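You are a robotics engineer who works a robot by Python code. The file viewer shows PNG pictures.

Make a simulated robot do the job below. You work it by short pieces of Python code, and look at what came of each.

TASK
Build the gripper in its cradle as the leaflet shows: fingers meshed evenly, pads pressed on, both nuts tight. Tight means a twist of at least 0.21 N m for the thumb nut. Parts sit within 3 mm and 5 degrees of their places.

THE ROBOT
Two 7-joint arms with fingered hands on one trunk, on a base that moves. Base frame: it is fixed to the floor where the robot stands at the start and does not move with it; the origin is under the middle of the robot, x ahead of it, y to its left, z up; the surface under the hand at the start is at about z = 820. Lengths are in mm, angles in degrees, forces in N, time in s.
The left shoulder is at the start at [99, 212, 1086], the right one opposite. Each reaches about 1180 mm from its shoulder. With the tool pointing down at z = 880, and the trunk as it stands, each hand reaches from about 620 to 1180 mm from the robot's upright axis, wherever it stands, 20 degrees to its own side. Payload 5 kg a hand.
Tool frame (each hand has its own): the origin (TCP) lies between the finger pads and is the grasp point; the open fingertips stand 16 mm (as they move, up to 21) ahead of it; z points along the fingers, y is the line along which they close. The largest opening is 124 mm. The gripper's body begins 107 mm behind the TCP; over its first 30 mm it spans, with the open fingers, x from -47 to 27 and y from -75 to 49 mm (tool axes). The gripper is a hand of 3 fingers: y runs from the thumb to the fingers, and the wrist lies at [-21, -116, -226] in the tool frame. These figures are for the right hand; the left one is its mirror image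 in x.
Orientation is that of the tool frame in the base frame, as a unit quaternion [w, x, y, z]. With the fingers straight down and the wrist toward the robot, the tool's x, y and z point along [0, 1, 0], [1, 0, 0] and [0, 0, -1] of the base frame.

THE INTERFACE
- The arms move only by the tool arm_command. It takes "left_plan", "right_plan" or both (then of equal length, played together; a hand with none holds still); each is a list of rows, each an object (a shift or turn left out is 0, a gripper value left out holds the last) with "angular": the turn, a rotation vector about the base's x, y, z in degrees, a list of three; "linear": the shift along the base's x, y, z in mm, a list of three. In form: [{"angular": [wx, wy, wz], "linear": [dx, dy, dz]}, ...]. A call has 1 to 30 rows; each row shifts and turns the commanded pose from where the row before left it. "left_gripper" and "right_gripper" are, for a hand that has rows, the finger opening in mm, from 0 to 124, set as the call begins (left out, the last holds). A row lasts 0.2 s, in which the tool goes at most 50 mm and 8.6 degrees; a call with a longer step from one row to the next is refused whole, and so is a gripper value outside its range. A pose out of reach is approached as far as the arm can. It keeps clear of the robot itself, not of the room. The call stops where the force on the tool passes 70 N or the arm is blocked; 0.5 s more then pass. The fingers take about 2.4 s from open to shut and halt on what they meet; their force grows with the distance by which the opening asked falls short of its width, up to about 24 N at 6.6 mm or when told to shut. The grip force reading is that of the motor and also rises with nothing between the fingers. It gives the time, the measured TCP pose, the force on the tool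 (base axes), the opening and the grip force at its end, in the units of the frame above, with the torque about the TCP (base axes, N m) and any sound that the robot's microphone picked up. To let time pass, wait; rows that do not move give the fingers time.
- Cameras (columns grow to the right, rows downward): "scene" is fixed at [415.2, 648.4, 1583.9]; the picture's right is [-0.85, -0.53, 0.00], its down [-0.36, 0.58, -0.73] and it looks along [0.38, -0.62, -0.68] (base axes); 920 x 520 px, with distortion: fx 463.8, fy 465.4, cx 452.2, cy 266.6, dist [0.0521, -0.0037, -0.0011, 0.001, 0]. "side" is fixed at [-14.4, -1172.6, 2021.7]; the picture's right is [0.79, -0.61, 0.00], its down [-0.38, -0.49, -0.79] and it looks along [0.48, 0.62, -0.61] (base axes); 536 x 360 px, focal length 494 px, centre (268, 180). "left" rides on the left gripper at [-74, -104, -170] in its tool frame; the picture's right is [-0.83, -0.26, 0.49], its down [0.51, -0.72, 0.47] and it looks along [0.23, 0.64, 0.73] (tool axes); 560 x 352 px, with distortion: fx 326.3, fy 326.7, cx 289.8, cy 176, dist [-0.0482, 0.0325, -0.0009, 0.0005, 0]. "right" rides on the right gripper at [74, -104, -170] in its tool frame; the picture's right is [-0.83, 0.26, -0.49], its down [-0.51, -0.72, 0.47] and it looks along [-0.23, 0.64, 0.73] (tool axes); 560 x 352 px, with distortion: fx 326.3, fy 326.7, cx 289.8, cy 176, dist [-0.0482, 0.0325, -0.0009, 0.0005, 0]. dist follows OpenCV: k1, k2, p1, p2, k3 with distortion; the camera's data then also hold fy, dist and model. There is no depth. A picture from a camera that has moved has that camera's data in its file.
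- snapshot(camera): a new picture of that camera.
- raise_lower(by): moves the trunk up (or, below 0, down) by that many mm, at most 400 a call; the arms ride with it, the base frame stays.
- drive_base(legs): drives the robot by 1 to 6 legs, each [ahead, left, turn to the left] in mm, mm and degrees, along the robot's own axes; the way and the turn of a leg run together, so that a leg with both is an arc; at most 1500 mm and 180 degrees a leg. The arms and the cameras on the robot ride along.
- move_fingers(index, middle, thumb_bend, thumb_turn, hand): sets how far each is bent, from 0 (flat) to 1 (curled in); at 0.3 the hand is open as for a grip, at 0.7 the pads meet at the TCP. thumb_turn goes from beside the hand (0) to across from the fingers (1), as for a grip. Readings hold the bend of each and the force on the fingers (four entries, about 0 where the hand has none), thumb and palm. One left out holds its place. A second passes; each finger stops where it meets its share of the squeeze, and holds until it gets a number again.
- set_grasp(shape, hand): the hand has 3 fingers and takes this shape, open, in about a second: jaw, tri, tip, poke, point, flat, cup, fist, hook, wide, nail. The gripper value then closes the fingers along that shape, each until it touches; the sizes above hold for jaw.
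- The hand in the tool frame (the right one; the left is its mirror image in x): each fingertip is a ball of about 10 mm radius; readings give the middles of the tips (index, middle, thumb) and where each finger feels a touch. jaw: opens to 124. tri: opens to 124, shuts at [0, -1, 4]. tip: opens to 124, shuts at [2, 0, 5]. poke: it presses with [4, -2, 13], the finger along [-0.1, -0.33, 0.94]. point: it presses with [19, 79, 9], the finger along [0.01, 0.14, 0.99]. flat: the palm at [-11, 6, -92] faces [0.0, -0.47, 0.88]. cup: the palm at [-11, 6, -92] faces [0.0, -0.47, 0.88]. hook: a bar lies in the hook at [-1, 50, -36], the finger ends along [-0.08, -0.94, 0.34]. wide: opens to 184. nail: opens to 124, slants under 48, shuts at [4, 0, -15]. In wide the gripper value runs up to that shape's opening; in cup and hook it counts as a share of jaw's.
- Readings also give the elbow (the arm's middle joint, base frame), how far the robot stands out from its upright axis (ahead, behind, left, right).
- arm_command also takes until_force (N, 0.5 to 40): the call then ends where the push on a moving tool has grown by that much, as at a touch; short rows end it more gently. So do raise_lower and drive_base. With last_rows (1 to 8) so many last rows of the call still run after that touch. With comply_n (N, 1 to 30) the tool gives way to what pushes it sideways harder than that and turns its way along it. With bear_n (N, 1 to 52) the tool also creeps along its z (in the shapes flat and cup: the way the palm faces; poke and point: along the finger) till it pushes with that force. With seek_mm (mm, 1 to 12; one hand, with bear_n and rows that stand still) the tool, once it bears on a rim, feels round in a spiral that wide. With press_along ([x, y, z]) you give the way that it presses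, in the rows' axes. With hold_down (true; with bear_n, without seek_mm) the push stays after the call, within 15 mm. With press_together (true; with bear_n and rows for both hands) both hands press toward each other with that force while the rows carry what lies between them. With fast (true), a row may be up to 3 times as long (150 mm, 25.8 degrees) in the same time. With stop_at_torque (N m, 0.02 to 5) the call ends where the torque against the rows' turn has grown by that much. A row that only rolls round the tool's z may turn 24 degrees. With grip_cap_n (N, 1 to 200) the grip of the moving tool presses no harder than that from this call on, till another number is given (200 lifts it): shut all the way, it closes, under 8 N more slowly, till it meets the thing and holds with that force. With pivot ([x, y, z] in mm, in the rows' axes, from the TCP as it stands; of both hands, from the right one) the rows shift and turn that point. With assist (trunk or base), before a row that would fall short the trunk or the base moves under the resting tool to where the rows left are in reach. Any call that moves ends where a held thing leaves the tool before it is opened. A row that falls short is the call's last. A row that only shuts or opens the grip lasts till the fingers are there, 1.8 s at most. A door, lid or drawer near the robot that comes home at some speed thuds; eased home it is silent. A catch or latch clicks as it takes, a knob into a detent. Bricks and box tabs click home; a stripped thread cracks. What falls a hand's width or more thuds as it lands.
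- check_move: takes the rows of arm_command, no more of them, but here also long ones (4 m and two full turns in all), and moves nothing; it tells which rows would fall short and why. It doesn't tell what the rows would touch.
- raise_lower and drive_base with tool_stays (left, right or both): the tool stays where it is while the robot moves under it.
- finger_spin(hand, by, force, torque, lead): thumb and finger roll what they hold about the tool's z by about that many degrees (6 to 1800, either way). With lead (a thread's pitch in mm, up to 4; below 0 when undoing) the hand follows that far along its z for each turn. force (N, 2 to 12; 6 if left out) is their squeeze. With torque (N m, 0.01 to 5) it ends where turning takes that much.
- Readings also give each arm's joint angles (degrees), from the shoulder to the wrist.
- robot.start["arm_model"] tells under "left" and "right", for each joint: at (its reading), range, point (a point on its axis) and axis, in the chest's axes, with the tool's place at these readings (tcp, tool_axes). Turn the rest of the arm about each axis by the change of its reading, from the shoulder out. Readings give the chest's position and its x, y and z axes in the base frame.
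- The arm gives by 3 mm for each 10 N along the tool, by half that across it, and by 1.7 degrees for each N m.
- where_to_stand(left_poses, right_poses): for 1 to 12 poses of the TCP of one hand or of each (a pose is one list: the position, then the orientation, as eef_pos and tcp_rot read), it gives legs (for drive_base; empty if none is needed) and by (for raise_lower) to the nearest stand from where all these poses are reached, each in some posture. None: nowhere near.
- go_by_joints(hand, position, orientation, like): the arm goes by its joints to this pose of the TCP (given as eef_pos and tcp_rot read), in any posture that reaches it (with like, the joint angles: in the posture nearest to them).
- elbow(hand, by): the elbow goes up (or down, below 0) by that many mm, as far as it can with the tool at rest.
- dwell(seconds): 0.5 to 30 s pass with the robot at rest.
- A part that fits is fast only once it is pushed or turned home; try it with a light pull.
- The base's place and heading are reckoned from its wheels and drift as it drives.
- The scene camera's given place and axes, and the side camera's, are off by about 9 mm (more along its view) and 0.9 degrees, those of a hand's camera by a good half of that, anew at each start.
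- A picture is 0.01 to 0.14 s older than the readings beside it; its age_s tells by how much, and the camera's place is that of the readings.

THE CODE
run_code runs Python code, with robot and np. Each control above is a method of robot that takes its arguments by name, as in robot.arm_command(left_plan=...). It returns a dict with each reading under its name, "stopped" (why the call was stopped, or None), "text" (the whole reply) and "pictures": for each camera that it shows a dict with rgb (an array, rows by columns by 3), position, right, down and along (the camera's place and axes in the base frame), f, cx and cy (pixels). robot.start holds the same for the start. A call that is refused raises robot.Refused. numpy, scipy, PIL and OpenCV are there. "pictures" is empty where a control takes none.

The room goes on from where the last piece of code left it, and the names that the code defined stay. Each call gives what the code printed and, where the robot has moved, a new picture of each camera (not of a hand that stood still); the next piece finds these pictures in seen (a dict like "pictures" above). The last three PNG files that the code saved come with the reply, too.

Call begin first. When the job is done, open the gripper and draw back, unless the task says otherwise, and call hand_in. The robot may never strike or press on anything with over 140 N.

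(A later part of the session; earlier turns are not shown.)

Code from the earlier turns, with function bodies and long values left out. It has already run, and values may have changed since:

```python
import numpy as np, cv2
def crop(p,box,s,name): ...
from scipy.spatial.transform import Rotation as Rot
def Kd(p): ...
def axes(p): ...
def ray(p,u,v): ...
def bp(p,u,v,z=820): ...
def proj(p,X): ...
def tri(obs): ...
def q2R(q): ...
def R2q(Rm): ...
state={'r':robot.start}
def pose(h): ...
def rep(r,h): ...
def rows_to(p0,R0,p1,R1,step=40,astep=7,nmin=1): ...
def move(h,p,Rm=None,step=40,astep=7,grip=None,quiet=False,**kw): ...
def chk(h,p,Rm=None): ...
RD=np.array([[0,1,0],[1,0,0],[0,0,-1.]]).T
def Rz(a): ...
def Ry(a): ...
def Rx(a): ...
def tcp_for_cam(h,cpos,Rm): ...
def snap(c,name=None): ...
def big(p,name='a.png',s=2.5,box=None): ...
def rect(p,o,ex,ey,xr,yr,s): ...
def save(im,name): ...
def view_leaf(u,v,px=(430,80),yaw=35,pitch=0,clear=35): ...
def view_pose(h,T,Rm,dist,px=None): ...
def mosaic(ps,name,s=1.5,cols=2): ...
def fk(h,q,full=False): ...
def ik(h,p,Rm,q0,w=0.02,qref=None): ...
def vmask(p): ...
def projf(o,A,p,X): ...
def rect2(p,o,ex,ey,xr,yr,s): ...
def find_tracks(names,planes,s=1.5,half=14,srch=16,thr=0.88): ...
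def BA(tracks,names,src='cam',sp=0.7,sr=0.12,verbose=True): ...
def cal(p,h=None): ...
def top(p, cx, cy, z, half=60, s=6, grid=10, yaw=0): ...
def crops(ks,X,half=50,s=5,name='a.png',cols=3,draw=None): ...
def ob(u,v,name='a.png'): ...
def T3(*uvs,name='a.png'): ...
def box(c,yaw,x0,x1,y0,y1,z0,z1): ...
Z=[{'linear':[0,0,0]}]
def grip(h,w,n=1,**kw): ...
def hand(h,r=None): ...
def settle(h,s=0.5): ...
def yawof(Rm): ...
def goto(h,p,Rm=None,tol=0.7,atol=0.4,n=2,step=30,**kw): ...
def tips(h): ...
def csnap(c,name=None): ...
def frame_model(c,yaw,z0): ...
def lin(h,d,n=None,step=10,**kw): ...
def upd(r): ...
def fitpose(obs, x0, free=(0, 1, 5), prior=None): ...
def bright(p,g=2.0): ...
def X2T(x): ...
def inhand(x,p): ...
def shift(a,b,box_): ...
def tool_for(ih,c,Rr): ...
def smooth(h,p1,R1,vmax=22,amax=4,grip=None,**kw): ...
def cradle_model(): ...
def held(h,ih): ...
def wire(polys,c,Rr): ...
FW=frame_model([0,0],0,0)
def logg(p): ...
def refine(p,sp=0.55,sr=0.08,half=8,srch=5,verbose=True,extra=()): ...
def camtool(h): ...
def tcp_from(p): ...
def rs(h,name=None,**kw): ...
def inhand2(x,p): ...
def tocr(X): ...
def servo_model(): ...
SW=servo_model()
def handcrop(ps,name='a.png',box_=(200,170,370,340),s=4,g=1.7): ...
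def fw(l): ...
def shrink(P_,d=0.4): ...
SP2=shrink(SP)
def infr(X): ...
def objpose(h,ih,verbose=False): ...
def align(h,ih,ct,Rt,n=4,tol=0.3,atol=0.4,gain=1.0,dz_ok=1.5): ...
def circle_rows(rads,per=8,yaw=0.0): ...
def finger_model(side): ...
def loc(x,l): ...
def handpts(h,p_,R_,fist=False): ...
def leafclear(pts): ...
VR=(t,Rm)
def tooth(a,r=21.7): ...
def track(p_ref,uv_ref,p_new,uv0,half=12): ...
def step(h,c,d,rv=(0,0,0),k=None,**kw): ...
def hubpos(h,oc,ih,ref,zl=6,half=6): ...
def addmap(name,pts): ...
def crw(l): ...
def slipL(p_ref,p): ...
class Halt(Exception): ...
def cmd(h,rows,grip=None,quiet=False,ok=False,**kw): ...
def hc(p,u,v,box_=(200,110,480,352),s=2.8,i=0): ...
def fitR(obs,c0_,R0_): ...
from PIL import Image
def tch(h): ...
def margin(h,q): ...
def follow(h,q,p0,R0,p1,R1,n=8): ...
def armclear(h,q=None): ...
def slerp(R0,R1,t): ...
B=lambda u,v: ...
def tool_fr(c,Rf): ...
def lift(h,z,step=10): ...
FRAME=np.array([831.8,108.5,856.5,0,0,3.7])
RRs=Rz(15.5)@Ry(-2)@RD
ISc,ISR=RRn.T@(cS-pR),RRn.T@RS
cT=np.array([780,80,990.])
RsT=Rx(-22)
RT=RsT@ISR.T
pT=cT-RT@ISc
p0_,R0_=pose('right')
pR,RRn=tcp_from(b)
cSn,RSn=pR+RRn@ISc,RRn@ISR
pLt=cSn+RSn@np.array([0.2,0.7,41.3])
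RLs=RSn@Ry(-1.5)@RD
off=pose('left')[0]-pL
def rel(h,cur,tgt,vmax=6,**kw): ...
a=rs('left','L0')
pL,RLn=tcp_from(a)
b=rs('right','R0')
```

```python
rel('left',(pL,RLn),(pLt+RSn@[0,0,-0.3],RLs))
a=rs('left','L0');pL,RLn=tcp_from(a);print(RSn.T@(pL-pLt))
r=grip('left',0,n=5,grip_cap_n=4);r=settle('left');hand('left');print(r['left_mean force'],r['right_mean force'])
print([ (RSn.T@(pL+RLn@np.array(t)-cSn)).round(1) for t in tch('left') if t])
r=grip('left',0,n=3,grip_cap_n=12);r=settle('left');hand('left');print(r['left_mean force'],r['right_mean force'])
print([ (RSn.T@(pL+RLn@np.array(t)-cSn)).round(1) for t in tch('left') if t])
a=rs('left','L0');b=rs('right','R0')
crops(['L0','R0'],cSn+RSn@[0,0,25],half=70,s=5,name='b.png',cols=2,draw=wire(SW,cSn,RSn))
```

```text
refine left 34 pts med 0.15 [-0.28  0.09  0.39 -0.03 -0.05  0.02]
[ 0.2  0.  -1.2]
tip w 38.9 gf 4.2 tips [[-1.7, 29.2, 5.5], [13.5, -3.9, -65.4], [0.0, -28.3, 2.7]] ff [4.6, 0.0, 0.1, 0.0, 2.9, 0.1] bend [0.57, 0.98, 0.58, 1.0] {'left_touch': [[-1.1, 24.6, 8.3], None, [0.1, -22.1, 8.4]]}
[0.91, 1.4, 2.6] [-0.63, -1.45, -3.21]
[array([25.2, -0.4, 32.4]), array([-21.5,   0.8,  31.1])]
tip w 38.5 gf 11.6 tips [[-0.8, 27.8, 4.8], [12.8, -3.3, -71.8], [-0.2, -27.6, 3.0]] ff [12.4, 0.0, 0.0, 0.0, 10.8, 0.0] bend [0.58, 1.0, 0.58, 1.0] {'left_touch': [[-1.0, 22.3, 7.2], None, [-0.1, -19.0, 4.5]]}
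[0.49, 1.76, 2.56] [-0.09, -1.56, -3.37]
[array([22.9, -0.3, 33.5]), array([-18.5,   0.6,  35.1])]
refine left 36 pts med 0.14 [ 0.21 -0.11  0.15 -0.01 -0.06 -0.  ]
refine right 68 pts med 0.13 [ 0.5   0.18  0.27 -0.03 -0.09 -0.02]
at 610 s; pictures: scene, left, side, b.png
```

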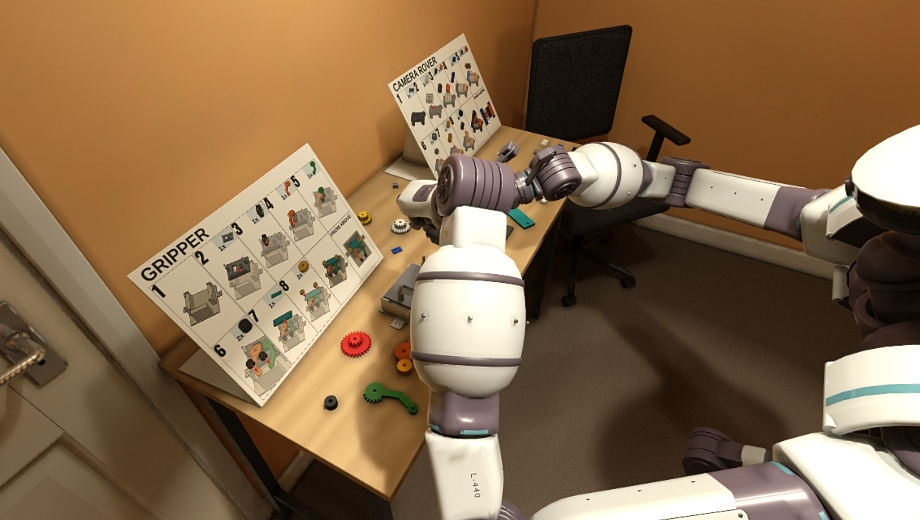

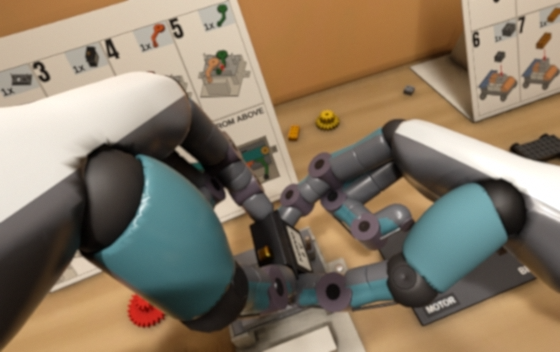

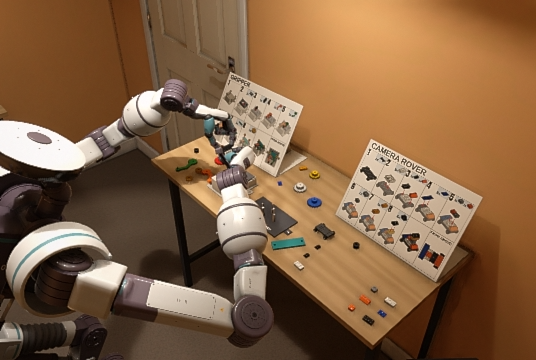

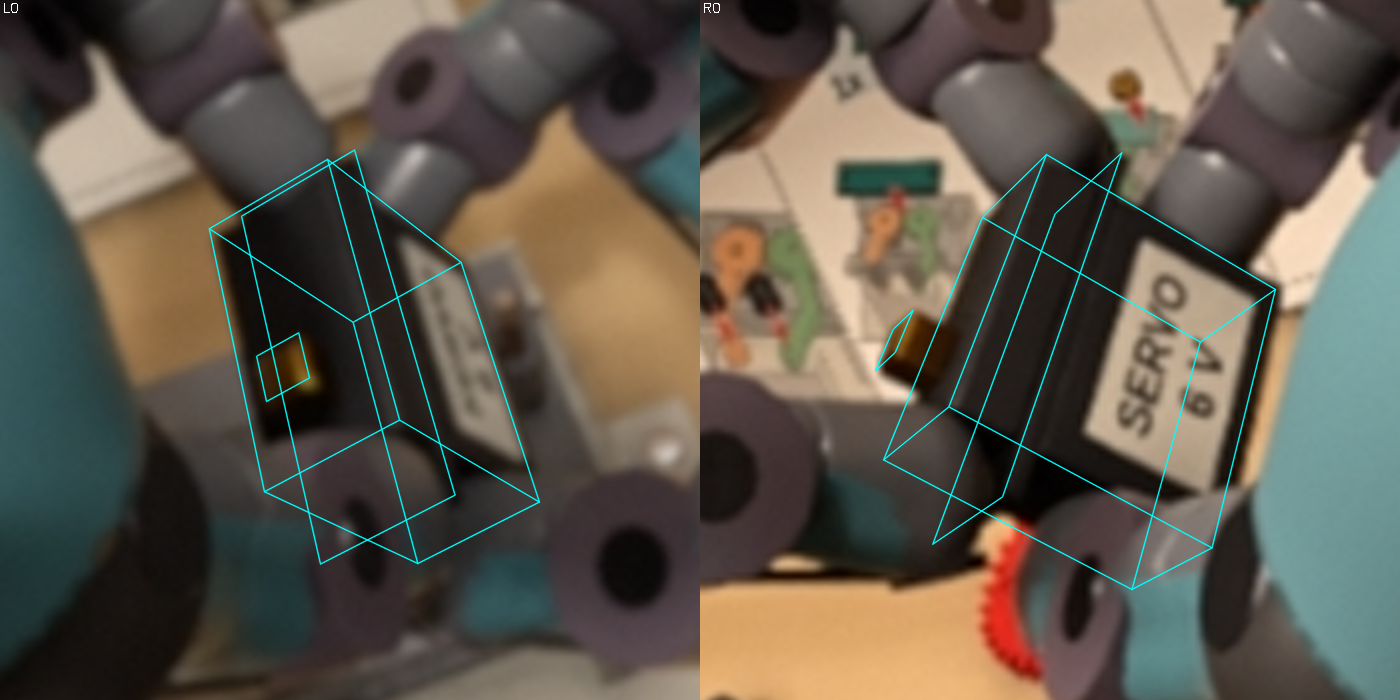

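```python
r=lin('left',RSn@np.array([0,0,1.0]),n=1,quiet=True);r=settle('left');hand('left');print(r['left_mean force'],r['right_mean force'])
r=grip('right',46,n=3,ok=True);r=grip('right',56,n=2,ok=True)
r=settle('left',1);hand('left');hand('right');print(r['left_mean force'],r['right_mean force'])
a=rs('left','L1');b=rs('right','R1')
crops(['L1','R1'],cSn+RSn@[0,0,25],half=70,s=5,name='b.png',cols=2,draw=wire(SW,cSn,RSn))
```

```text
tip w 38.5 gf 12.2 tips [[-0.8, 27.8, 4.8], [12.8, -3.3, -71.8], [-0.2, -27.6, 3.0]] ff [11.8, 0.1, 0.1, 0.1, 10.7, 0.0] bend [0.58, 1.0, 0.58, 1.0] {'left_touch': [[-0.8, 23.5, 6.2], None, [0.1, -19.8, 5.3]]}
[-0.02, 1.02, 1.58] [-0.06, -0.85, -2.03]
tip w 38.5 gf 12.2 tips [[-0.8, 27.8, 4.8], [12.8, -3.3, -71.8], [-0.2, -27.6, 3.0]] ff [10.8, 0.0, 0.0, 0.1, 10.4, 0.0] bend [0.58, 1.0, 0.58, 1.0] {'left_touch': [[-0.4, 22.2, 5.7], None, [-0.1, -20.3, 4.1]]}
tip w 54.5 gf 0.1 tips [[0.1, 37.5, 4.6], [-12.1, -4.0, -56.9], [0.9, -39.2, 3.8]] ff [0.0, 0.0, 0.1, 0.0, 0.0, 0.1] bend [0.51, 0.93, 0.54, 1.0] {}
[0.08, -0.06, -0.47] [0.07, -0.16, 0.0]
refine left 36 pts med 0.13 [ 0.23 -0.02  0.19 -0.02 -0.05 -0.01]
refine right 62 pts med 0.14 [ 0.55  0.09  0.22 -0.03 -0.08 -0.01]
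at 615 s; pictures: scene, right, side, b.png
```

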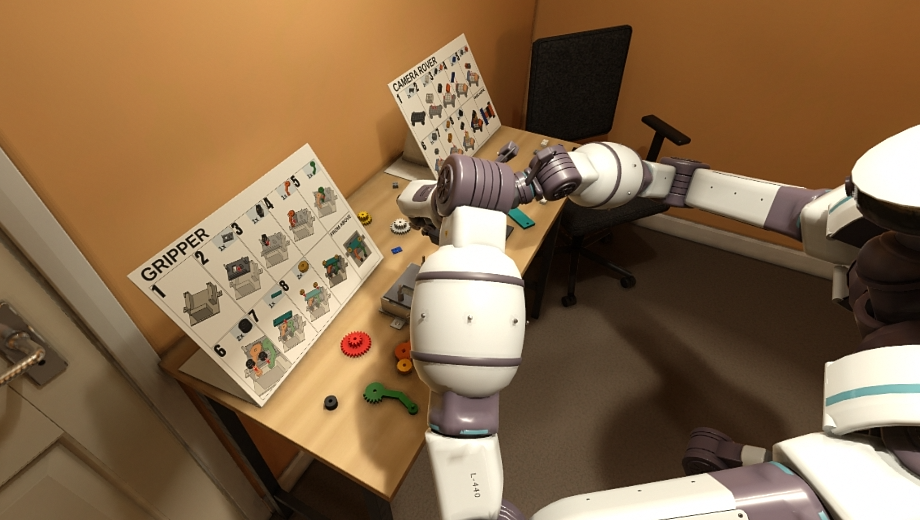

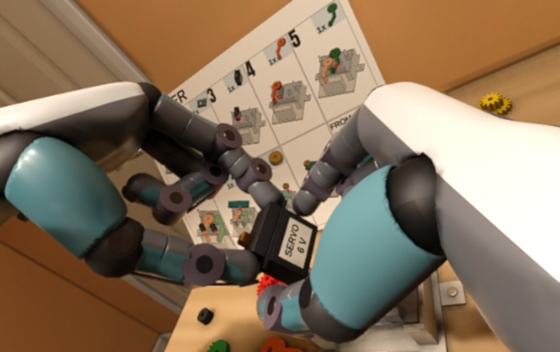

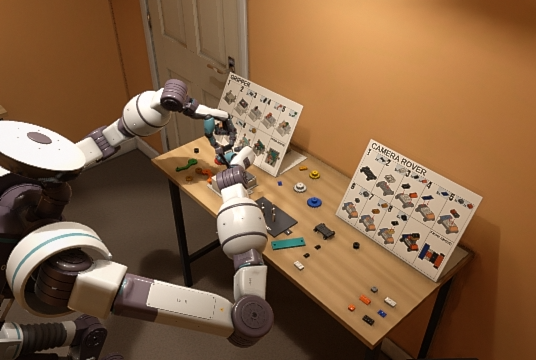

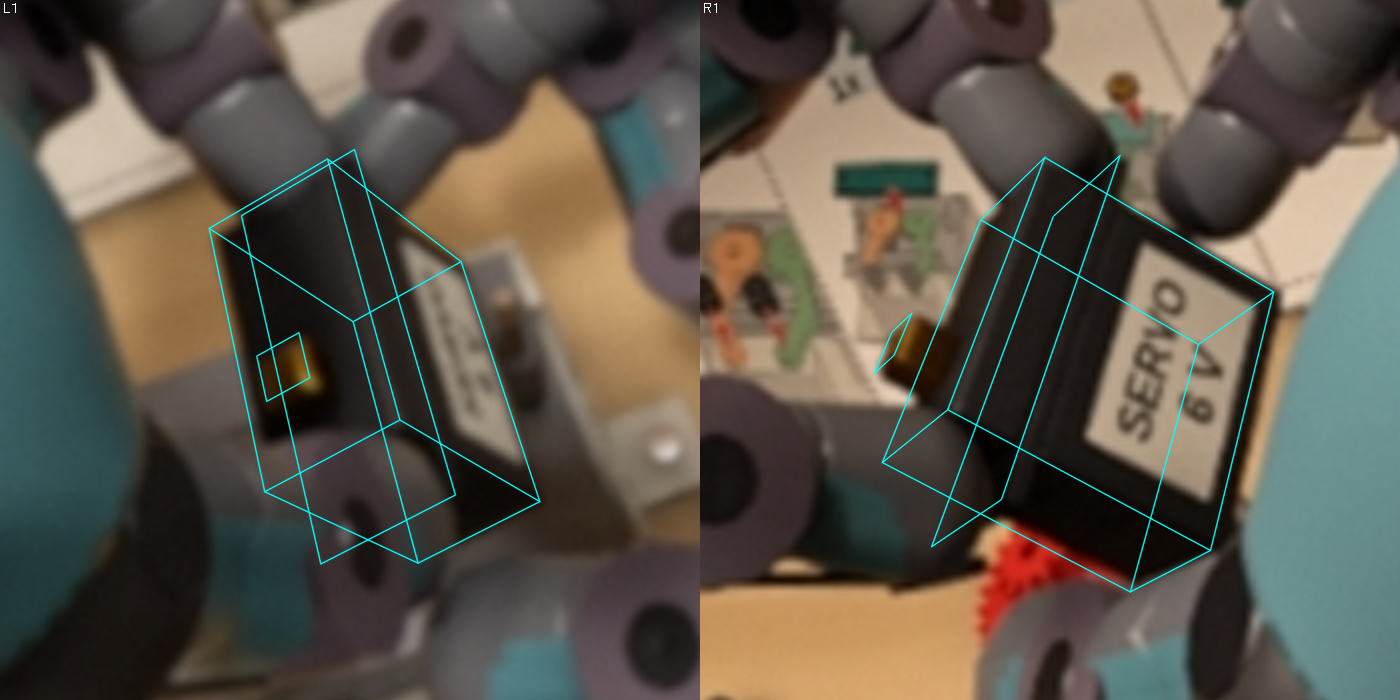

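```python
pL,RLn=tcp_from(a);ISc,ISR=RLn.T@(cSn+RSn@np.array([-1,0,-1.3])-pL),RLn.T@RSn
p,Rm=pose('right')
smooth('right',p-Rm[:,2]*80,Rm,vmax=8,quiet=True);print(tch('left'),pose('right')[0])
p0_,R0_=pose('right');pT=np.array([880,-60,1010.]);RT=Rz(60)@RD
for t in (0.5,1.0):
    smooth('right',p0_+(pT-p0_)*t,slerp(R0_,RT,t),vmax=20,amax=4,quiet=True)
print(armclear('right'),state['r']['right_joint angles'])
r=upd(robot.set_grasp(shape='fist',hand='right'))
smooth('right',VR[0]+[0,-15,0],VR[1],vmax=15,amax=3,quiet=True)
def tool_obj(ih,c,Rf):
    Rt=Rf@ih[1].T;return np.array(c)-Rt@ih[0],Rt
def FL_(l): return np.array(FRAME[:3])+Rz(FRAME[5])@np.array(l,float)
pT,RT=tool_obj((ISc,ISR),FL_([4.2,20,70]),Rz(3.7));print(pT)
smooth('left',pT,RT,vmax=12,amax=3,quiet=True);print(tch('left'))
pT,RT=tool_obj((ISc,ISR),FL_([4.2,20,18]),Rz(3.7))
smooth('left',pT,RT,vmax=8,amax=3,quiet=True,until_force=2);settle('left');print(tch('left'))
a=rs('left','L0');b=rs('right','R0');pL,RLn=tcp_from(a);cSn,RSn=pL+RLn@ISc,RLn@ISR
crops(['L0','R0'],cSn+RSn@[0,0,15],half=55,s=7,name='b.png',cols=2,draw=wire(SW,cSn,RSn)+wire(FW,FL_([0,0,0]),Rz(3.7)))
```

```text
[[-1.5, 22.0, 6.1], None, [-1.4, -19.3, 4.0]] [ 775.7    4.  1030.8]
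(np.float64(302.0), array([ 523., -438., 1079.]), array([ 841., -172., 1236.]), np.float64(1023.0)) [123.7, 32.1, -66.4, 78.8, 92.6, -75.4, -14.8]
[835.2 129.4 969.1]
[[-1.5, 22.1, 4.8], None, [-0.6, -19.0, 4.3]]
[[-1.3, 22.4, 4.9], None, [-0.4, -19.5, 3.9]]
refine left 70 pts med 0.28 [ 0.38  0.25  0.12 -0.08 -0.05  0.02]
refine right 90 pts med 0.23 [ 0.95 -0.72  0.69  0.04 -0.07 -0.14]
at 637 s; pictures: scene, right, left, side, b.png
```

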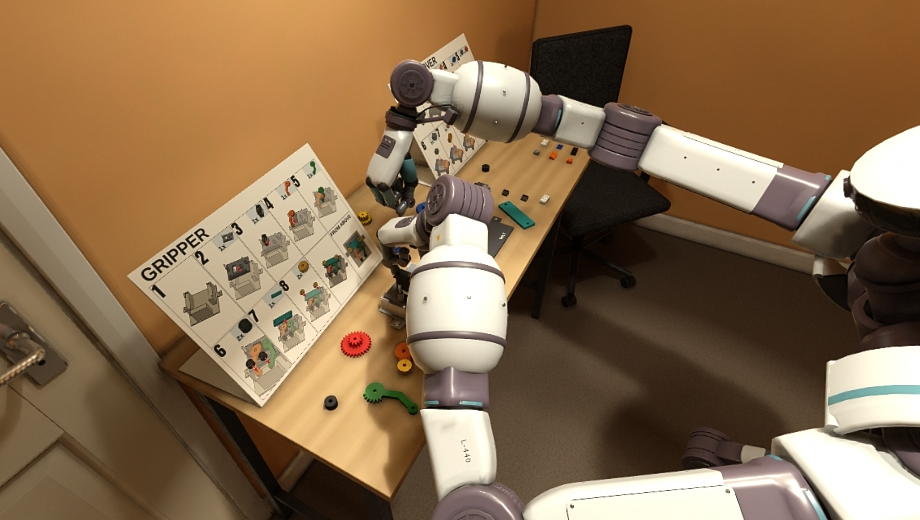

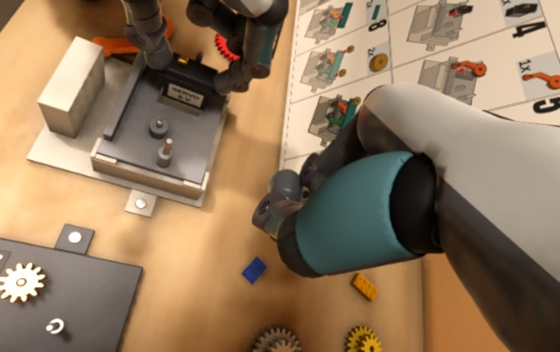

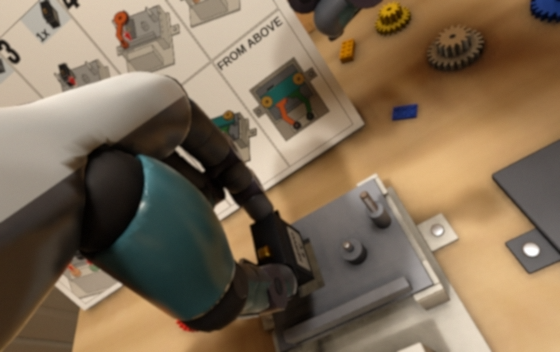

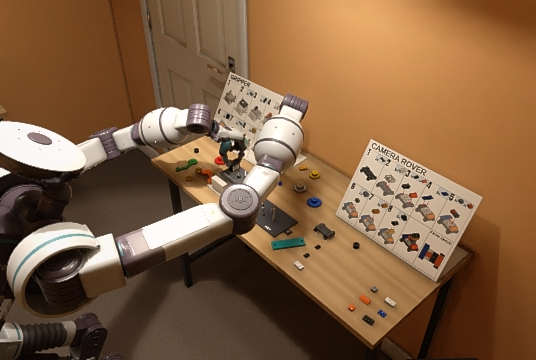

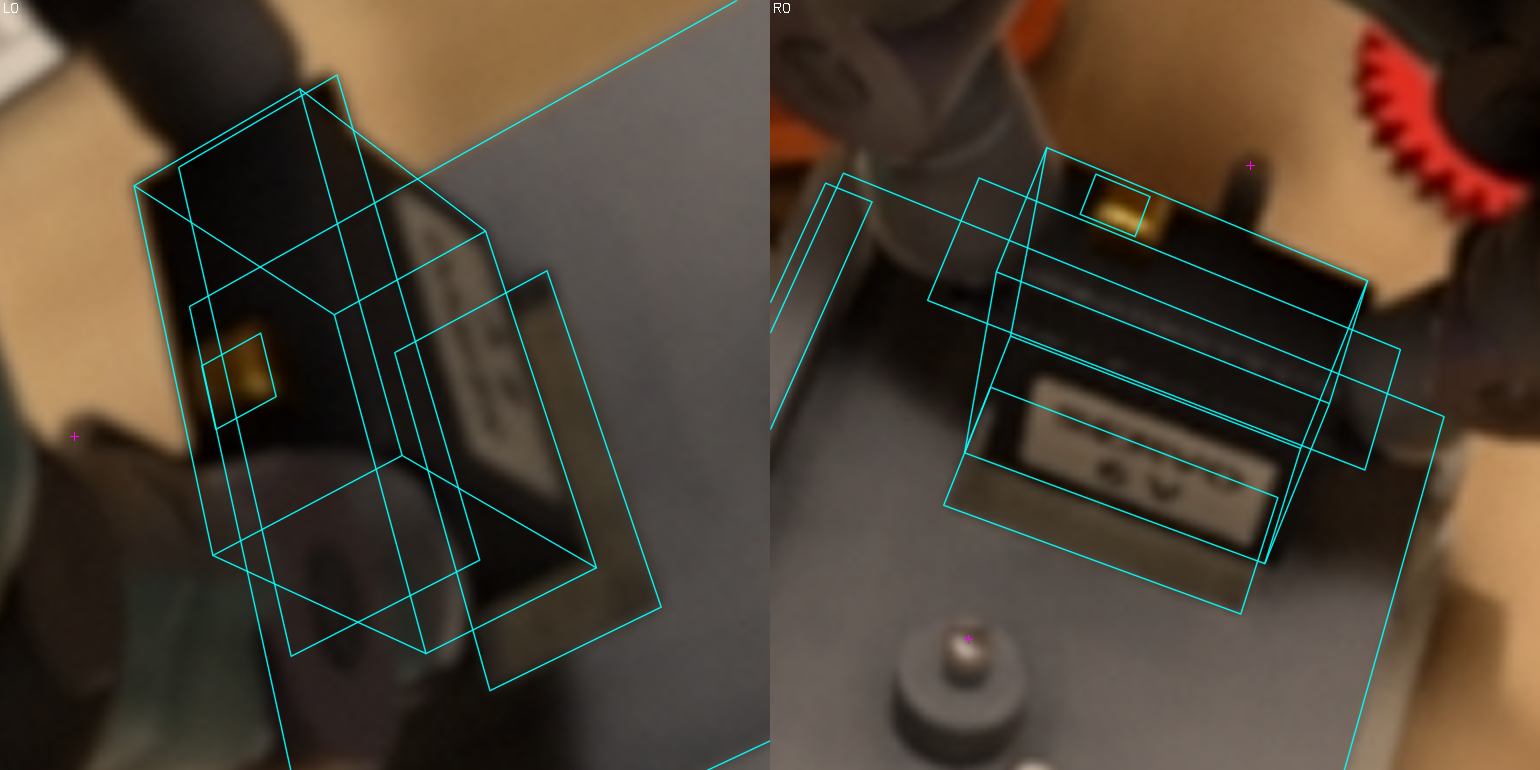

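```python
def gam(name,g=0.55):
    im=np.array(Image.open(name)).astype(float)/255;Image.fromarray((im**g*255).astype(np.uint8)).save(name)
crops(['L0','R0'],cSn+RSn@[0,0,15],half=55,s=7,name='b.png',cols=2);gam('b.png')
```

```text
at 637 s; pictures: b.png
```

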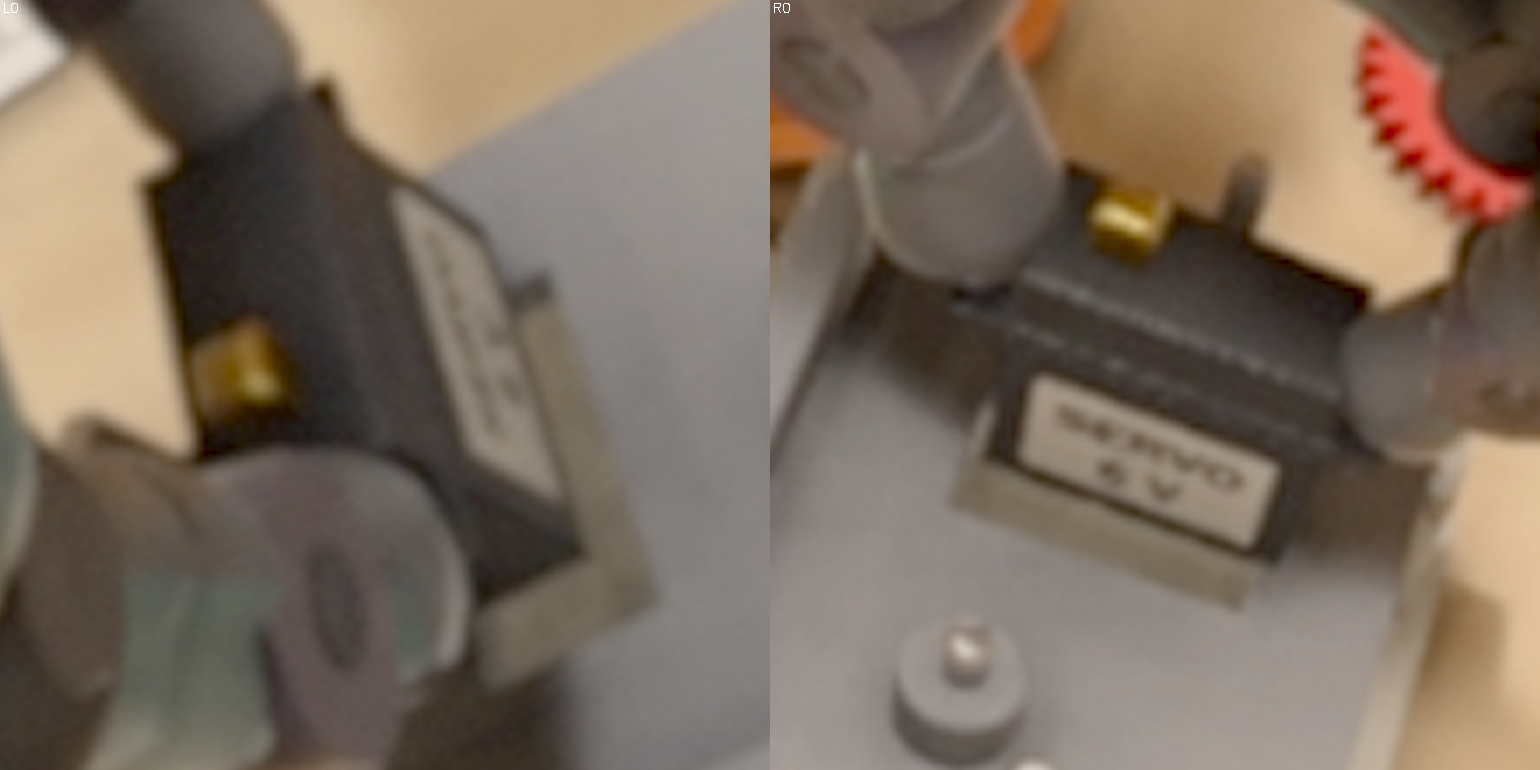

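```python
oS=[(SP2['tBL'],B(136,182)),(SP2['tabBR'],B(330,75)),(SP2['bBR'],B(481,226)),(SP2['bFR'],B(582,552)),(SP2['shaft'],B(226,372)),
(SP2['bFR'],B(984,456)),(SP2['bBR'],B(1279,566)),(SP2['tBL'],B(1375,289)),(SP2['tFL'],B(1064,160)),(SP2['tFR'],B(1018,273)),(SP2['tBR'],B(1337,401)),(SP2['tabFR'],B(948,298)),(SP2['shaft'],B(1131,205))]
c3,R3=fitR(oS,cSn,RSn)
def inF(c,R_): return (Rz(-FRAME[5])@(c-FRAME[:3])).round(2),Rot.from_matrix(Rz(-FRAME[5])@R_).as_rotvec(degrees=True).round(2)
print(inF(c3,R3))
print('window',infr(tri([B(660,603),B(950,503)])[0]),infr(tri([B(549,270),B(1243,610)])[0]))
```

```text
fit [837.44 130.08 873.84] drot [-1.04 -0.42 -0.78] rms 0.3
(array([ 7. , 21.2, 17.3]), array([-1.2, -0.5, -0.5]))
window [-15.6  10.    6. ] [24.6  9.7  6.3]
at 637 s; pictures: none, as the robot has not moved
```

```python
ISc,ISR=RLn.T@(c3-pL),RLn.T@R3
ct=FL_([4.4,20.1,9]);Rt=Rz(3.7)
r=step('left',c3,ct-c3,Rot.from_matrix(Rt@R3.T).as_rotvec(degrees=True))
a=rs('left','L0');b=rs('right','R0');pL,RLn=tcp_from(a);cSn,RSn=pL+RLn@ISc,RLn@ISR;print(inF(cSn,RSn),state['r']['left_mean force'])
SW2=[[np.array(q)*[0.98,0.96,1] for q in w] for w in SW]
crops(['L0','R0'],cSn+RSn@[0,0,15],half=55,s=7,name='b.png',cols=2,draw=wire(SW2,ct,Rt));gam('b.png')
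```

```text
refine left 66 pts med 0.26 [ 0.21  0.19  0.41 -0.09 -0.08  0.04]
refine right 86 pts med 0.21 [ 0.81 -0.83  0.63  0.06 -0.07 -0.16]
(array([ 4.3, 20.4,  9.3]), array([ 0.3, -0.1, -0.2])) [0.26, -0.18, -0.09]
at 638 s; pictures: scene, left, side, b.png
```

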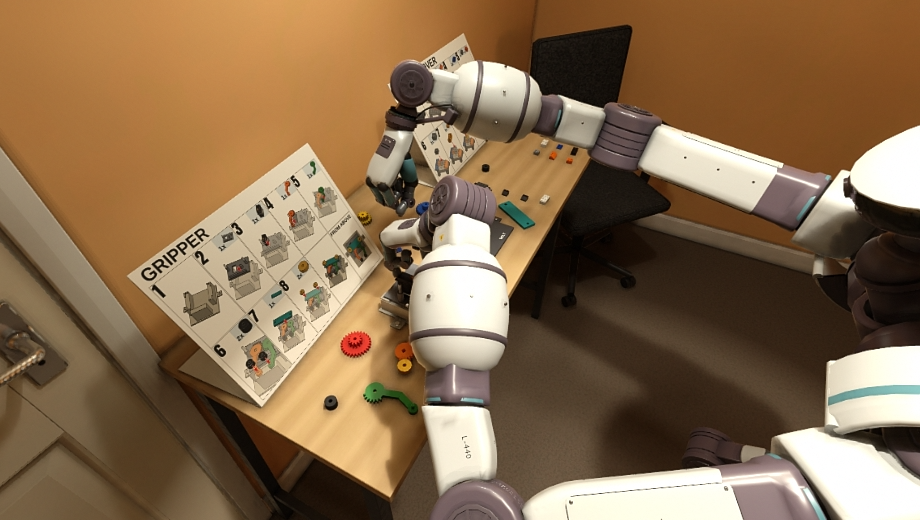

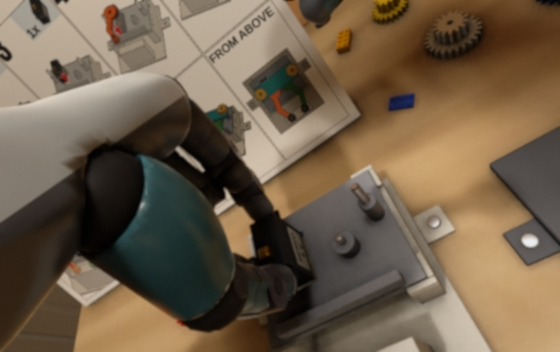

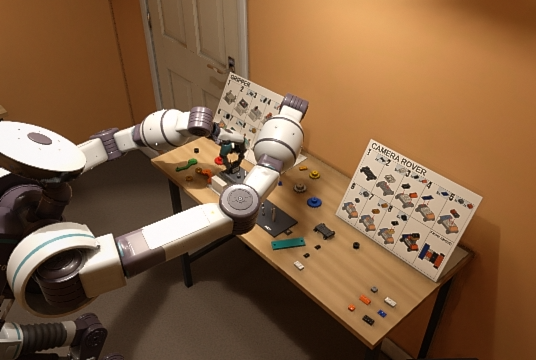

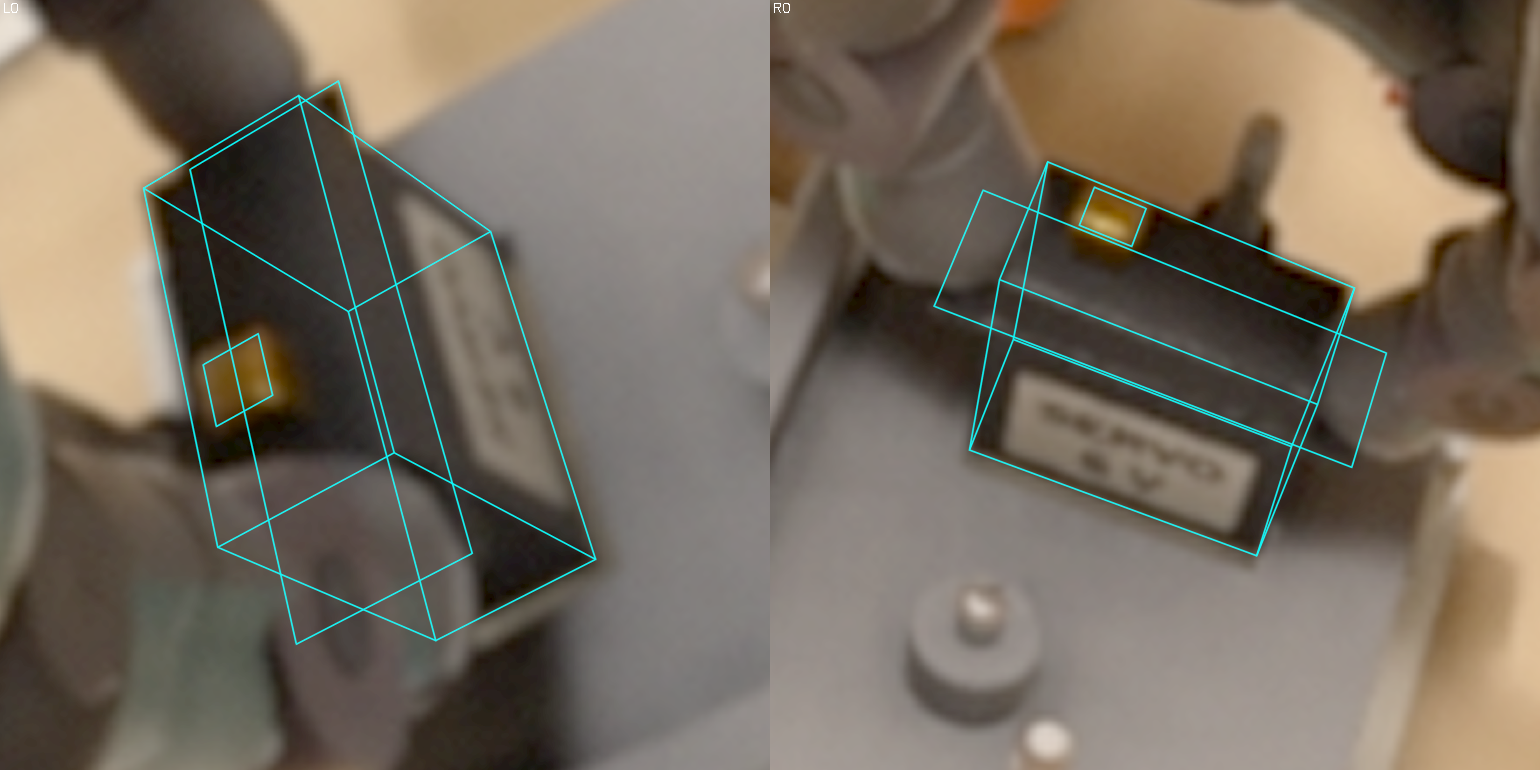

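```python
def servo_now():
    a=rs('left','L0');pL,RLn=tcp_from(a);return inF(pL+RLn@ISc,RLn@ISR)
for i in range(5):
    r=lin('left',[0,0,-1.5],n=1,quiet=True);r=settle('left');print(pose('left')[0],r['left_mean force'],r['left_ft_torque'])
    if r['left_mean force'][2]>0.8: break
print(servo_now())
```

```text
[833.2 126.3 907.7] [0.22, -0.17, -0.42] [-0.03, -0.02, -0.02]
[835.  126.6 907.2] [0.1, 0.11, 0.02] [-0.03, 0.02, -0.01]
[832.1 127.2 905. ] [0.11, 0.19, 0.3] [0.0, 0.0, 0.01]
[833.6 127.3 903.1] [0.06, -0.07, -0.55] [0.02, 0.01, -0.02]
[833.4 126.2 902. ] [0.45, 0.45, -0.29] [0.02, -0.01, 0.0]
refine left 63 pts med 0.33 [ 0.45 -0.02  0.83 -0.01 -0.08  0.04]
(array([ 4.8, 20.6,  1.6]), array([ 0.3, -0.2, -0.3]))
at 643 s; pictures: scene, left, side
```

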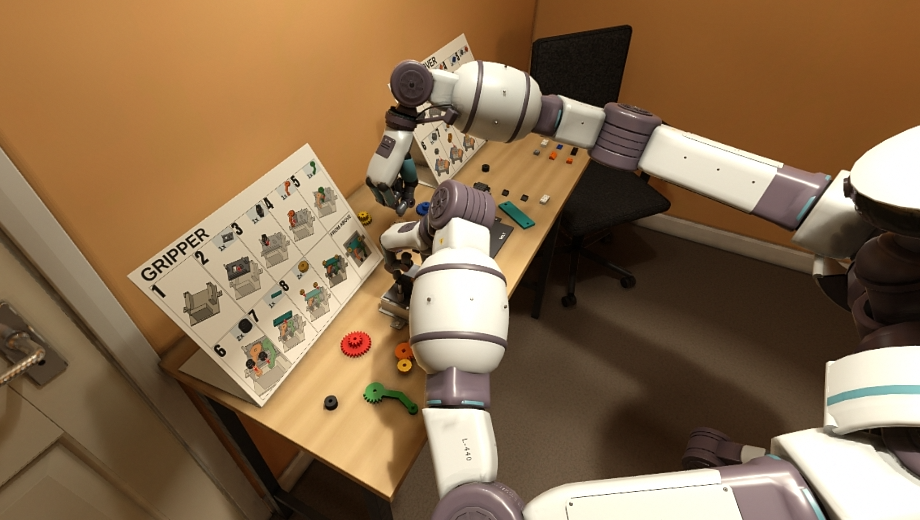

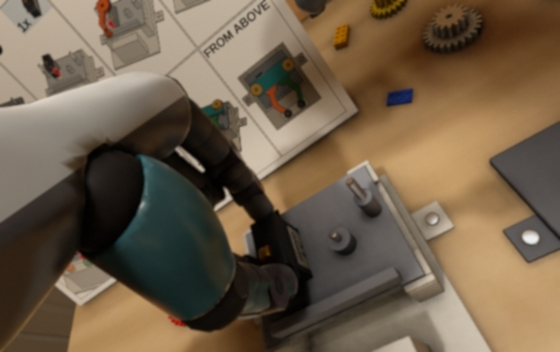

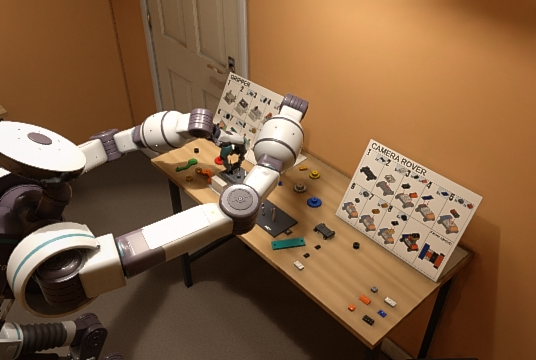

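```python
r=lin('left',[0,0,-12],n=6,quiet=True,until_force=2);r=settle('left');print(pose('left')[0],r['left_mean force'])
for i in range(9):
    r=lin('left',[0,0,-1.5],n=1,quiet=True);r=settle('left');print(pose('left')[0],r['left_mean force'],r['left_ft_torque'],tch('left'))
    if r['left_mean force'][2]>1.0: break
print(servo_now())
b=rs('right','R0');ct=FL_([4.4,20.1,-20])
crops(['L0','R0'],ct+[0,0,30],half=55,s=7,name='b.png',cols=2,draw=wire(SW2[:1]+SW2[6:],ct,Rt)+wire(FW,FL_([0,0,0]),Rz(3.7)));gam('b.png')
```

```text
[833.1 128.5 888.6] [0.0, -0.27, 0.25]
[834.2 127.5 887.8] [-0.04, -0.32, 0.29] [0.02, 0.02, -0.02] [[-0.5, 21.9, 5.1], None, [0.4, -19.0, 4.2]]
[831.8 129.1 888. ] [-0.1, -0.23, 0.11] [0.02, 0.02, 0.04] [[-0.3, 22.0, 5.3], None, [0.3, -19.9, 3.1]]
[833.5 128.4 885.3] [-0.01, -0.13, 0.12] [0.0, -0.01, 0.01] [[-0.8, 21.7, 6.2], None, [1.3, -19.1, 3.3]]
[834.2 126.7 884.4] [-0.15, 0.09, -0.04] [0.02, -0.01, 0.0] [[-1.1, 22.5, 5.7], None, [-0.1, -19.2, 3.8]]
[834.  127.4 881.4] [-0.01, 0.1, -0.26] [-0.01, 0.02, -0.02] [[-0.3, 22.1, 4.4], None, [1.4, -19.2, 4.2]]
[832.6 128.1 880. ] [0.29, 0.22, 0.68] [0.0, 0.01, 0.0] [[-1.1, 22.0, 5.2], None, [-0.9, -20.0, 4.9]]
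[832.5 128.1 879.9] [0.52, -0.29, 2.19] [-0.04, 0.1, -0.01] [[-0.9, 22.0, 4.2], None, [-1.1, -21.0, 6.8]]
refine left 56 pts med 0.32 [-0.12  0.4   0.13 -0.    0.01 -0.02]
(array([  5.2,  20.9, -19.2]), array([ 0.4,  0. , -0.2]))
refine right 86 pts med 0.18 [ 0.72 -0.89  0.61  0.07 -0.09 -0.16]
at 652 s; pictures: scene, left, side, b.png
```

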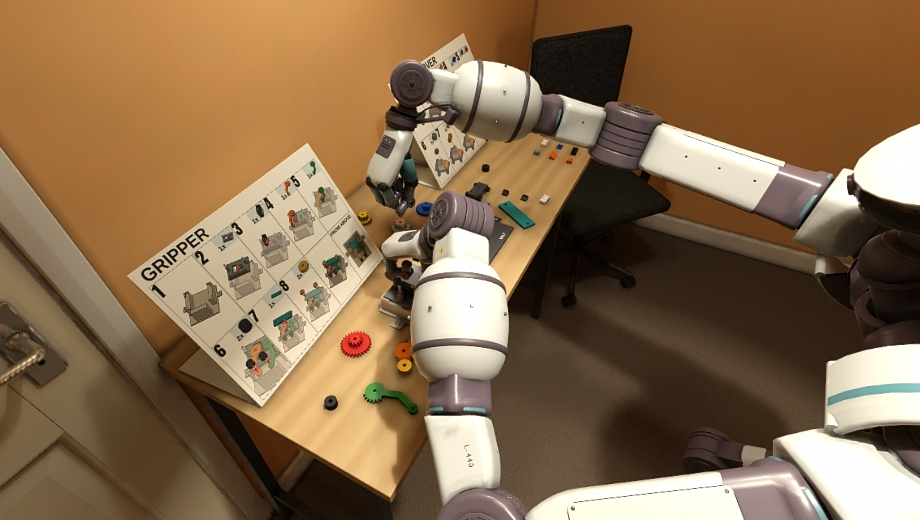

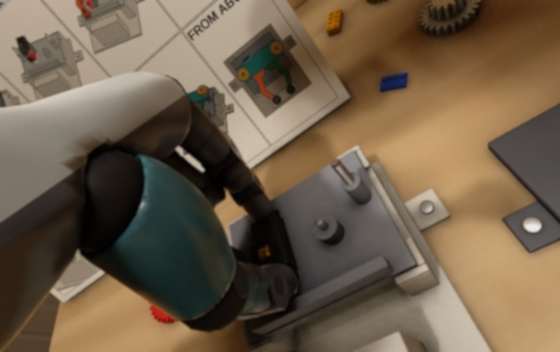

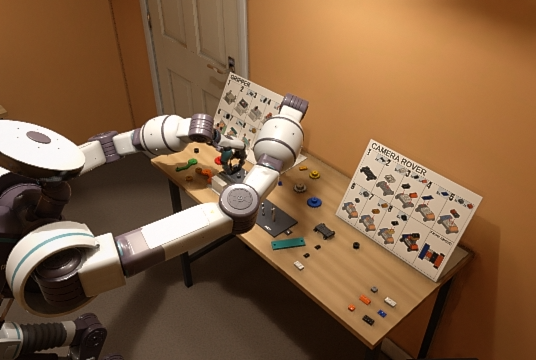

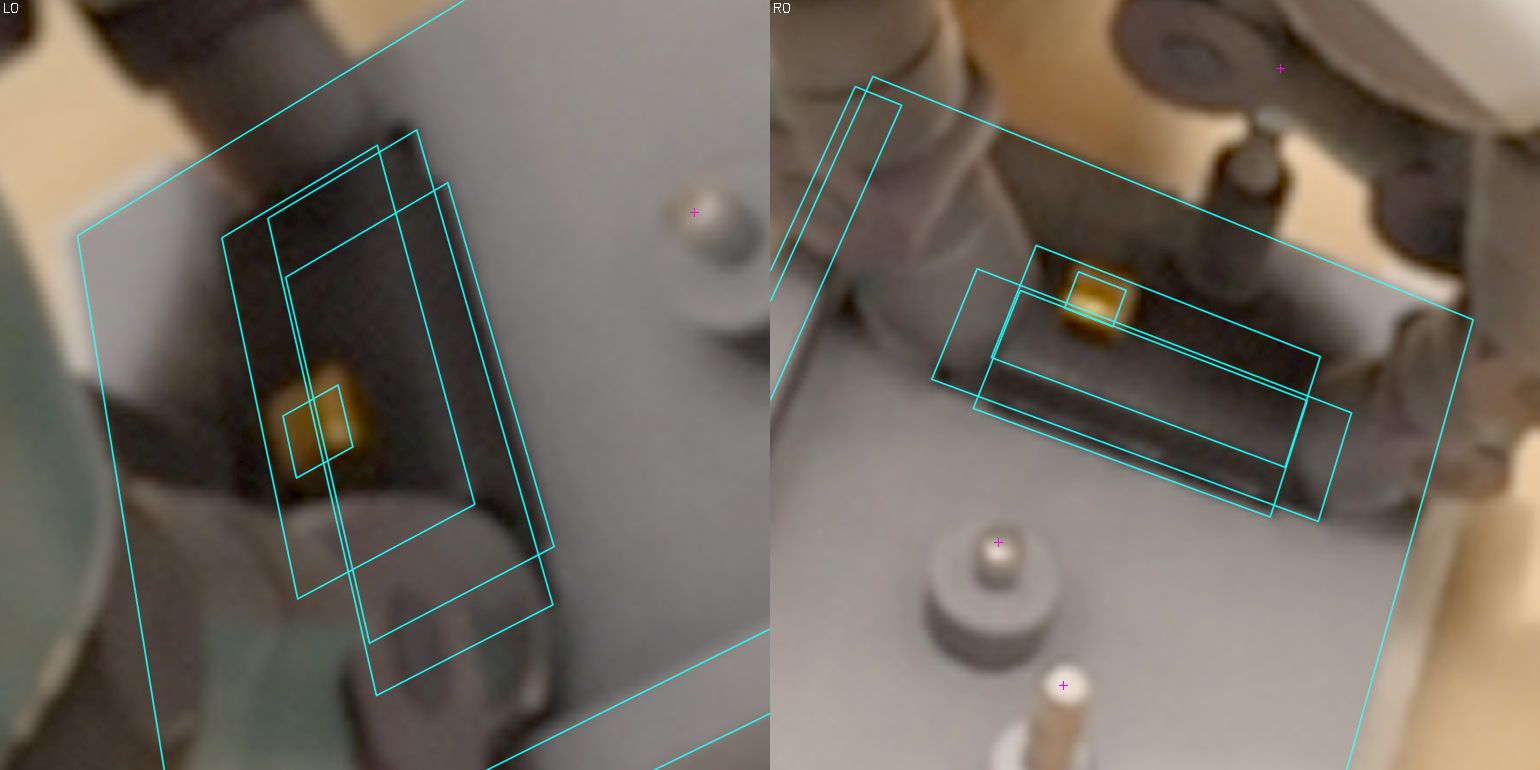

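```python
r=lin('left',[0,0,1.3],n=1,quiet=True);r=settle('left');print(r['left_mean force'])
r=grip('left',42,n=3,ok=True);hand('left');print(r['left_force'])
r=lin('left',[0,0,6],n=3,quiet=True,ok=True);hand('left')
r=grip('left',48,n=2,ok=True)
lift('left',900,step=4);lift('left',960,step=10);settle('left');print(pose('left')[0])
a=rs('left','L0');b=rs('right','R0')
crops(['L0','R0'],ct+[0,0,30],half=60,s=6,name='b.png',cols=2,draw=wire(SW2[:1]+SW2[6:],ct,Rt)+wire(FW,FL_([0,0,0]),Rz(3.7)));gam('b.png',0.7)
```

```text
[0.55, 0.2, 0.74]
tip w 41.1 gf 0.0 tips [[-1.7, 30.3, 5.1], [12.8, -3.3, -71.8], [-0.2, -28.6, 2.9]] ff [0.1, 0.0, 0.1, 0.0, 3.1, 0.1] bend [0.55, 1.0, 0.57, 1.0] {'left_touch': [None, None, [-1.0, -33.1, 5.1]]}
[0.2, 0.4, 0.3]
tip w 40.8 gf 0.0 tips [[-0.9, 30.7, 5.4], [12.8, -3.3, -71.8], [-0.9, -30.1, 3.3]] ff [0.0, 0.1, 0.0, 0.0, 0.3, 0.0] bend [0.56, 1.0, 0.57, 1.0] {'left_touch': [None, None, [-6.2, -40.4, 9.6]]}
[832.4 127.5 960.2]
refine left 77 pts med 0.25 [ 0.87 -0.27 -0.53 -0.09  0.   -0.02]
refine right 88 pts med 0.22 [ 0.8  -0.85  0.62  0.06 -0.08 -0.15]
at 660 s; pictures: scene, left, side, b.png
```

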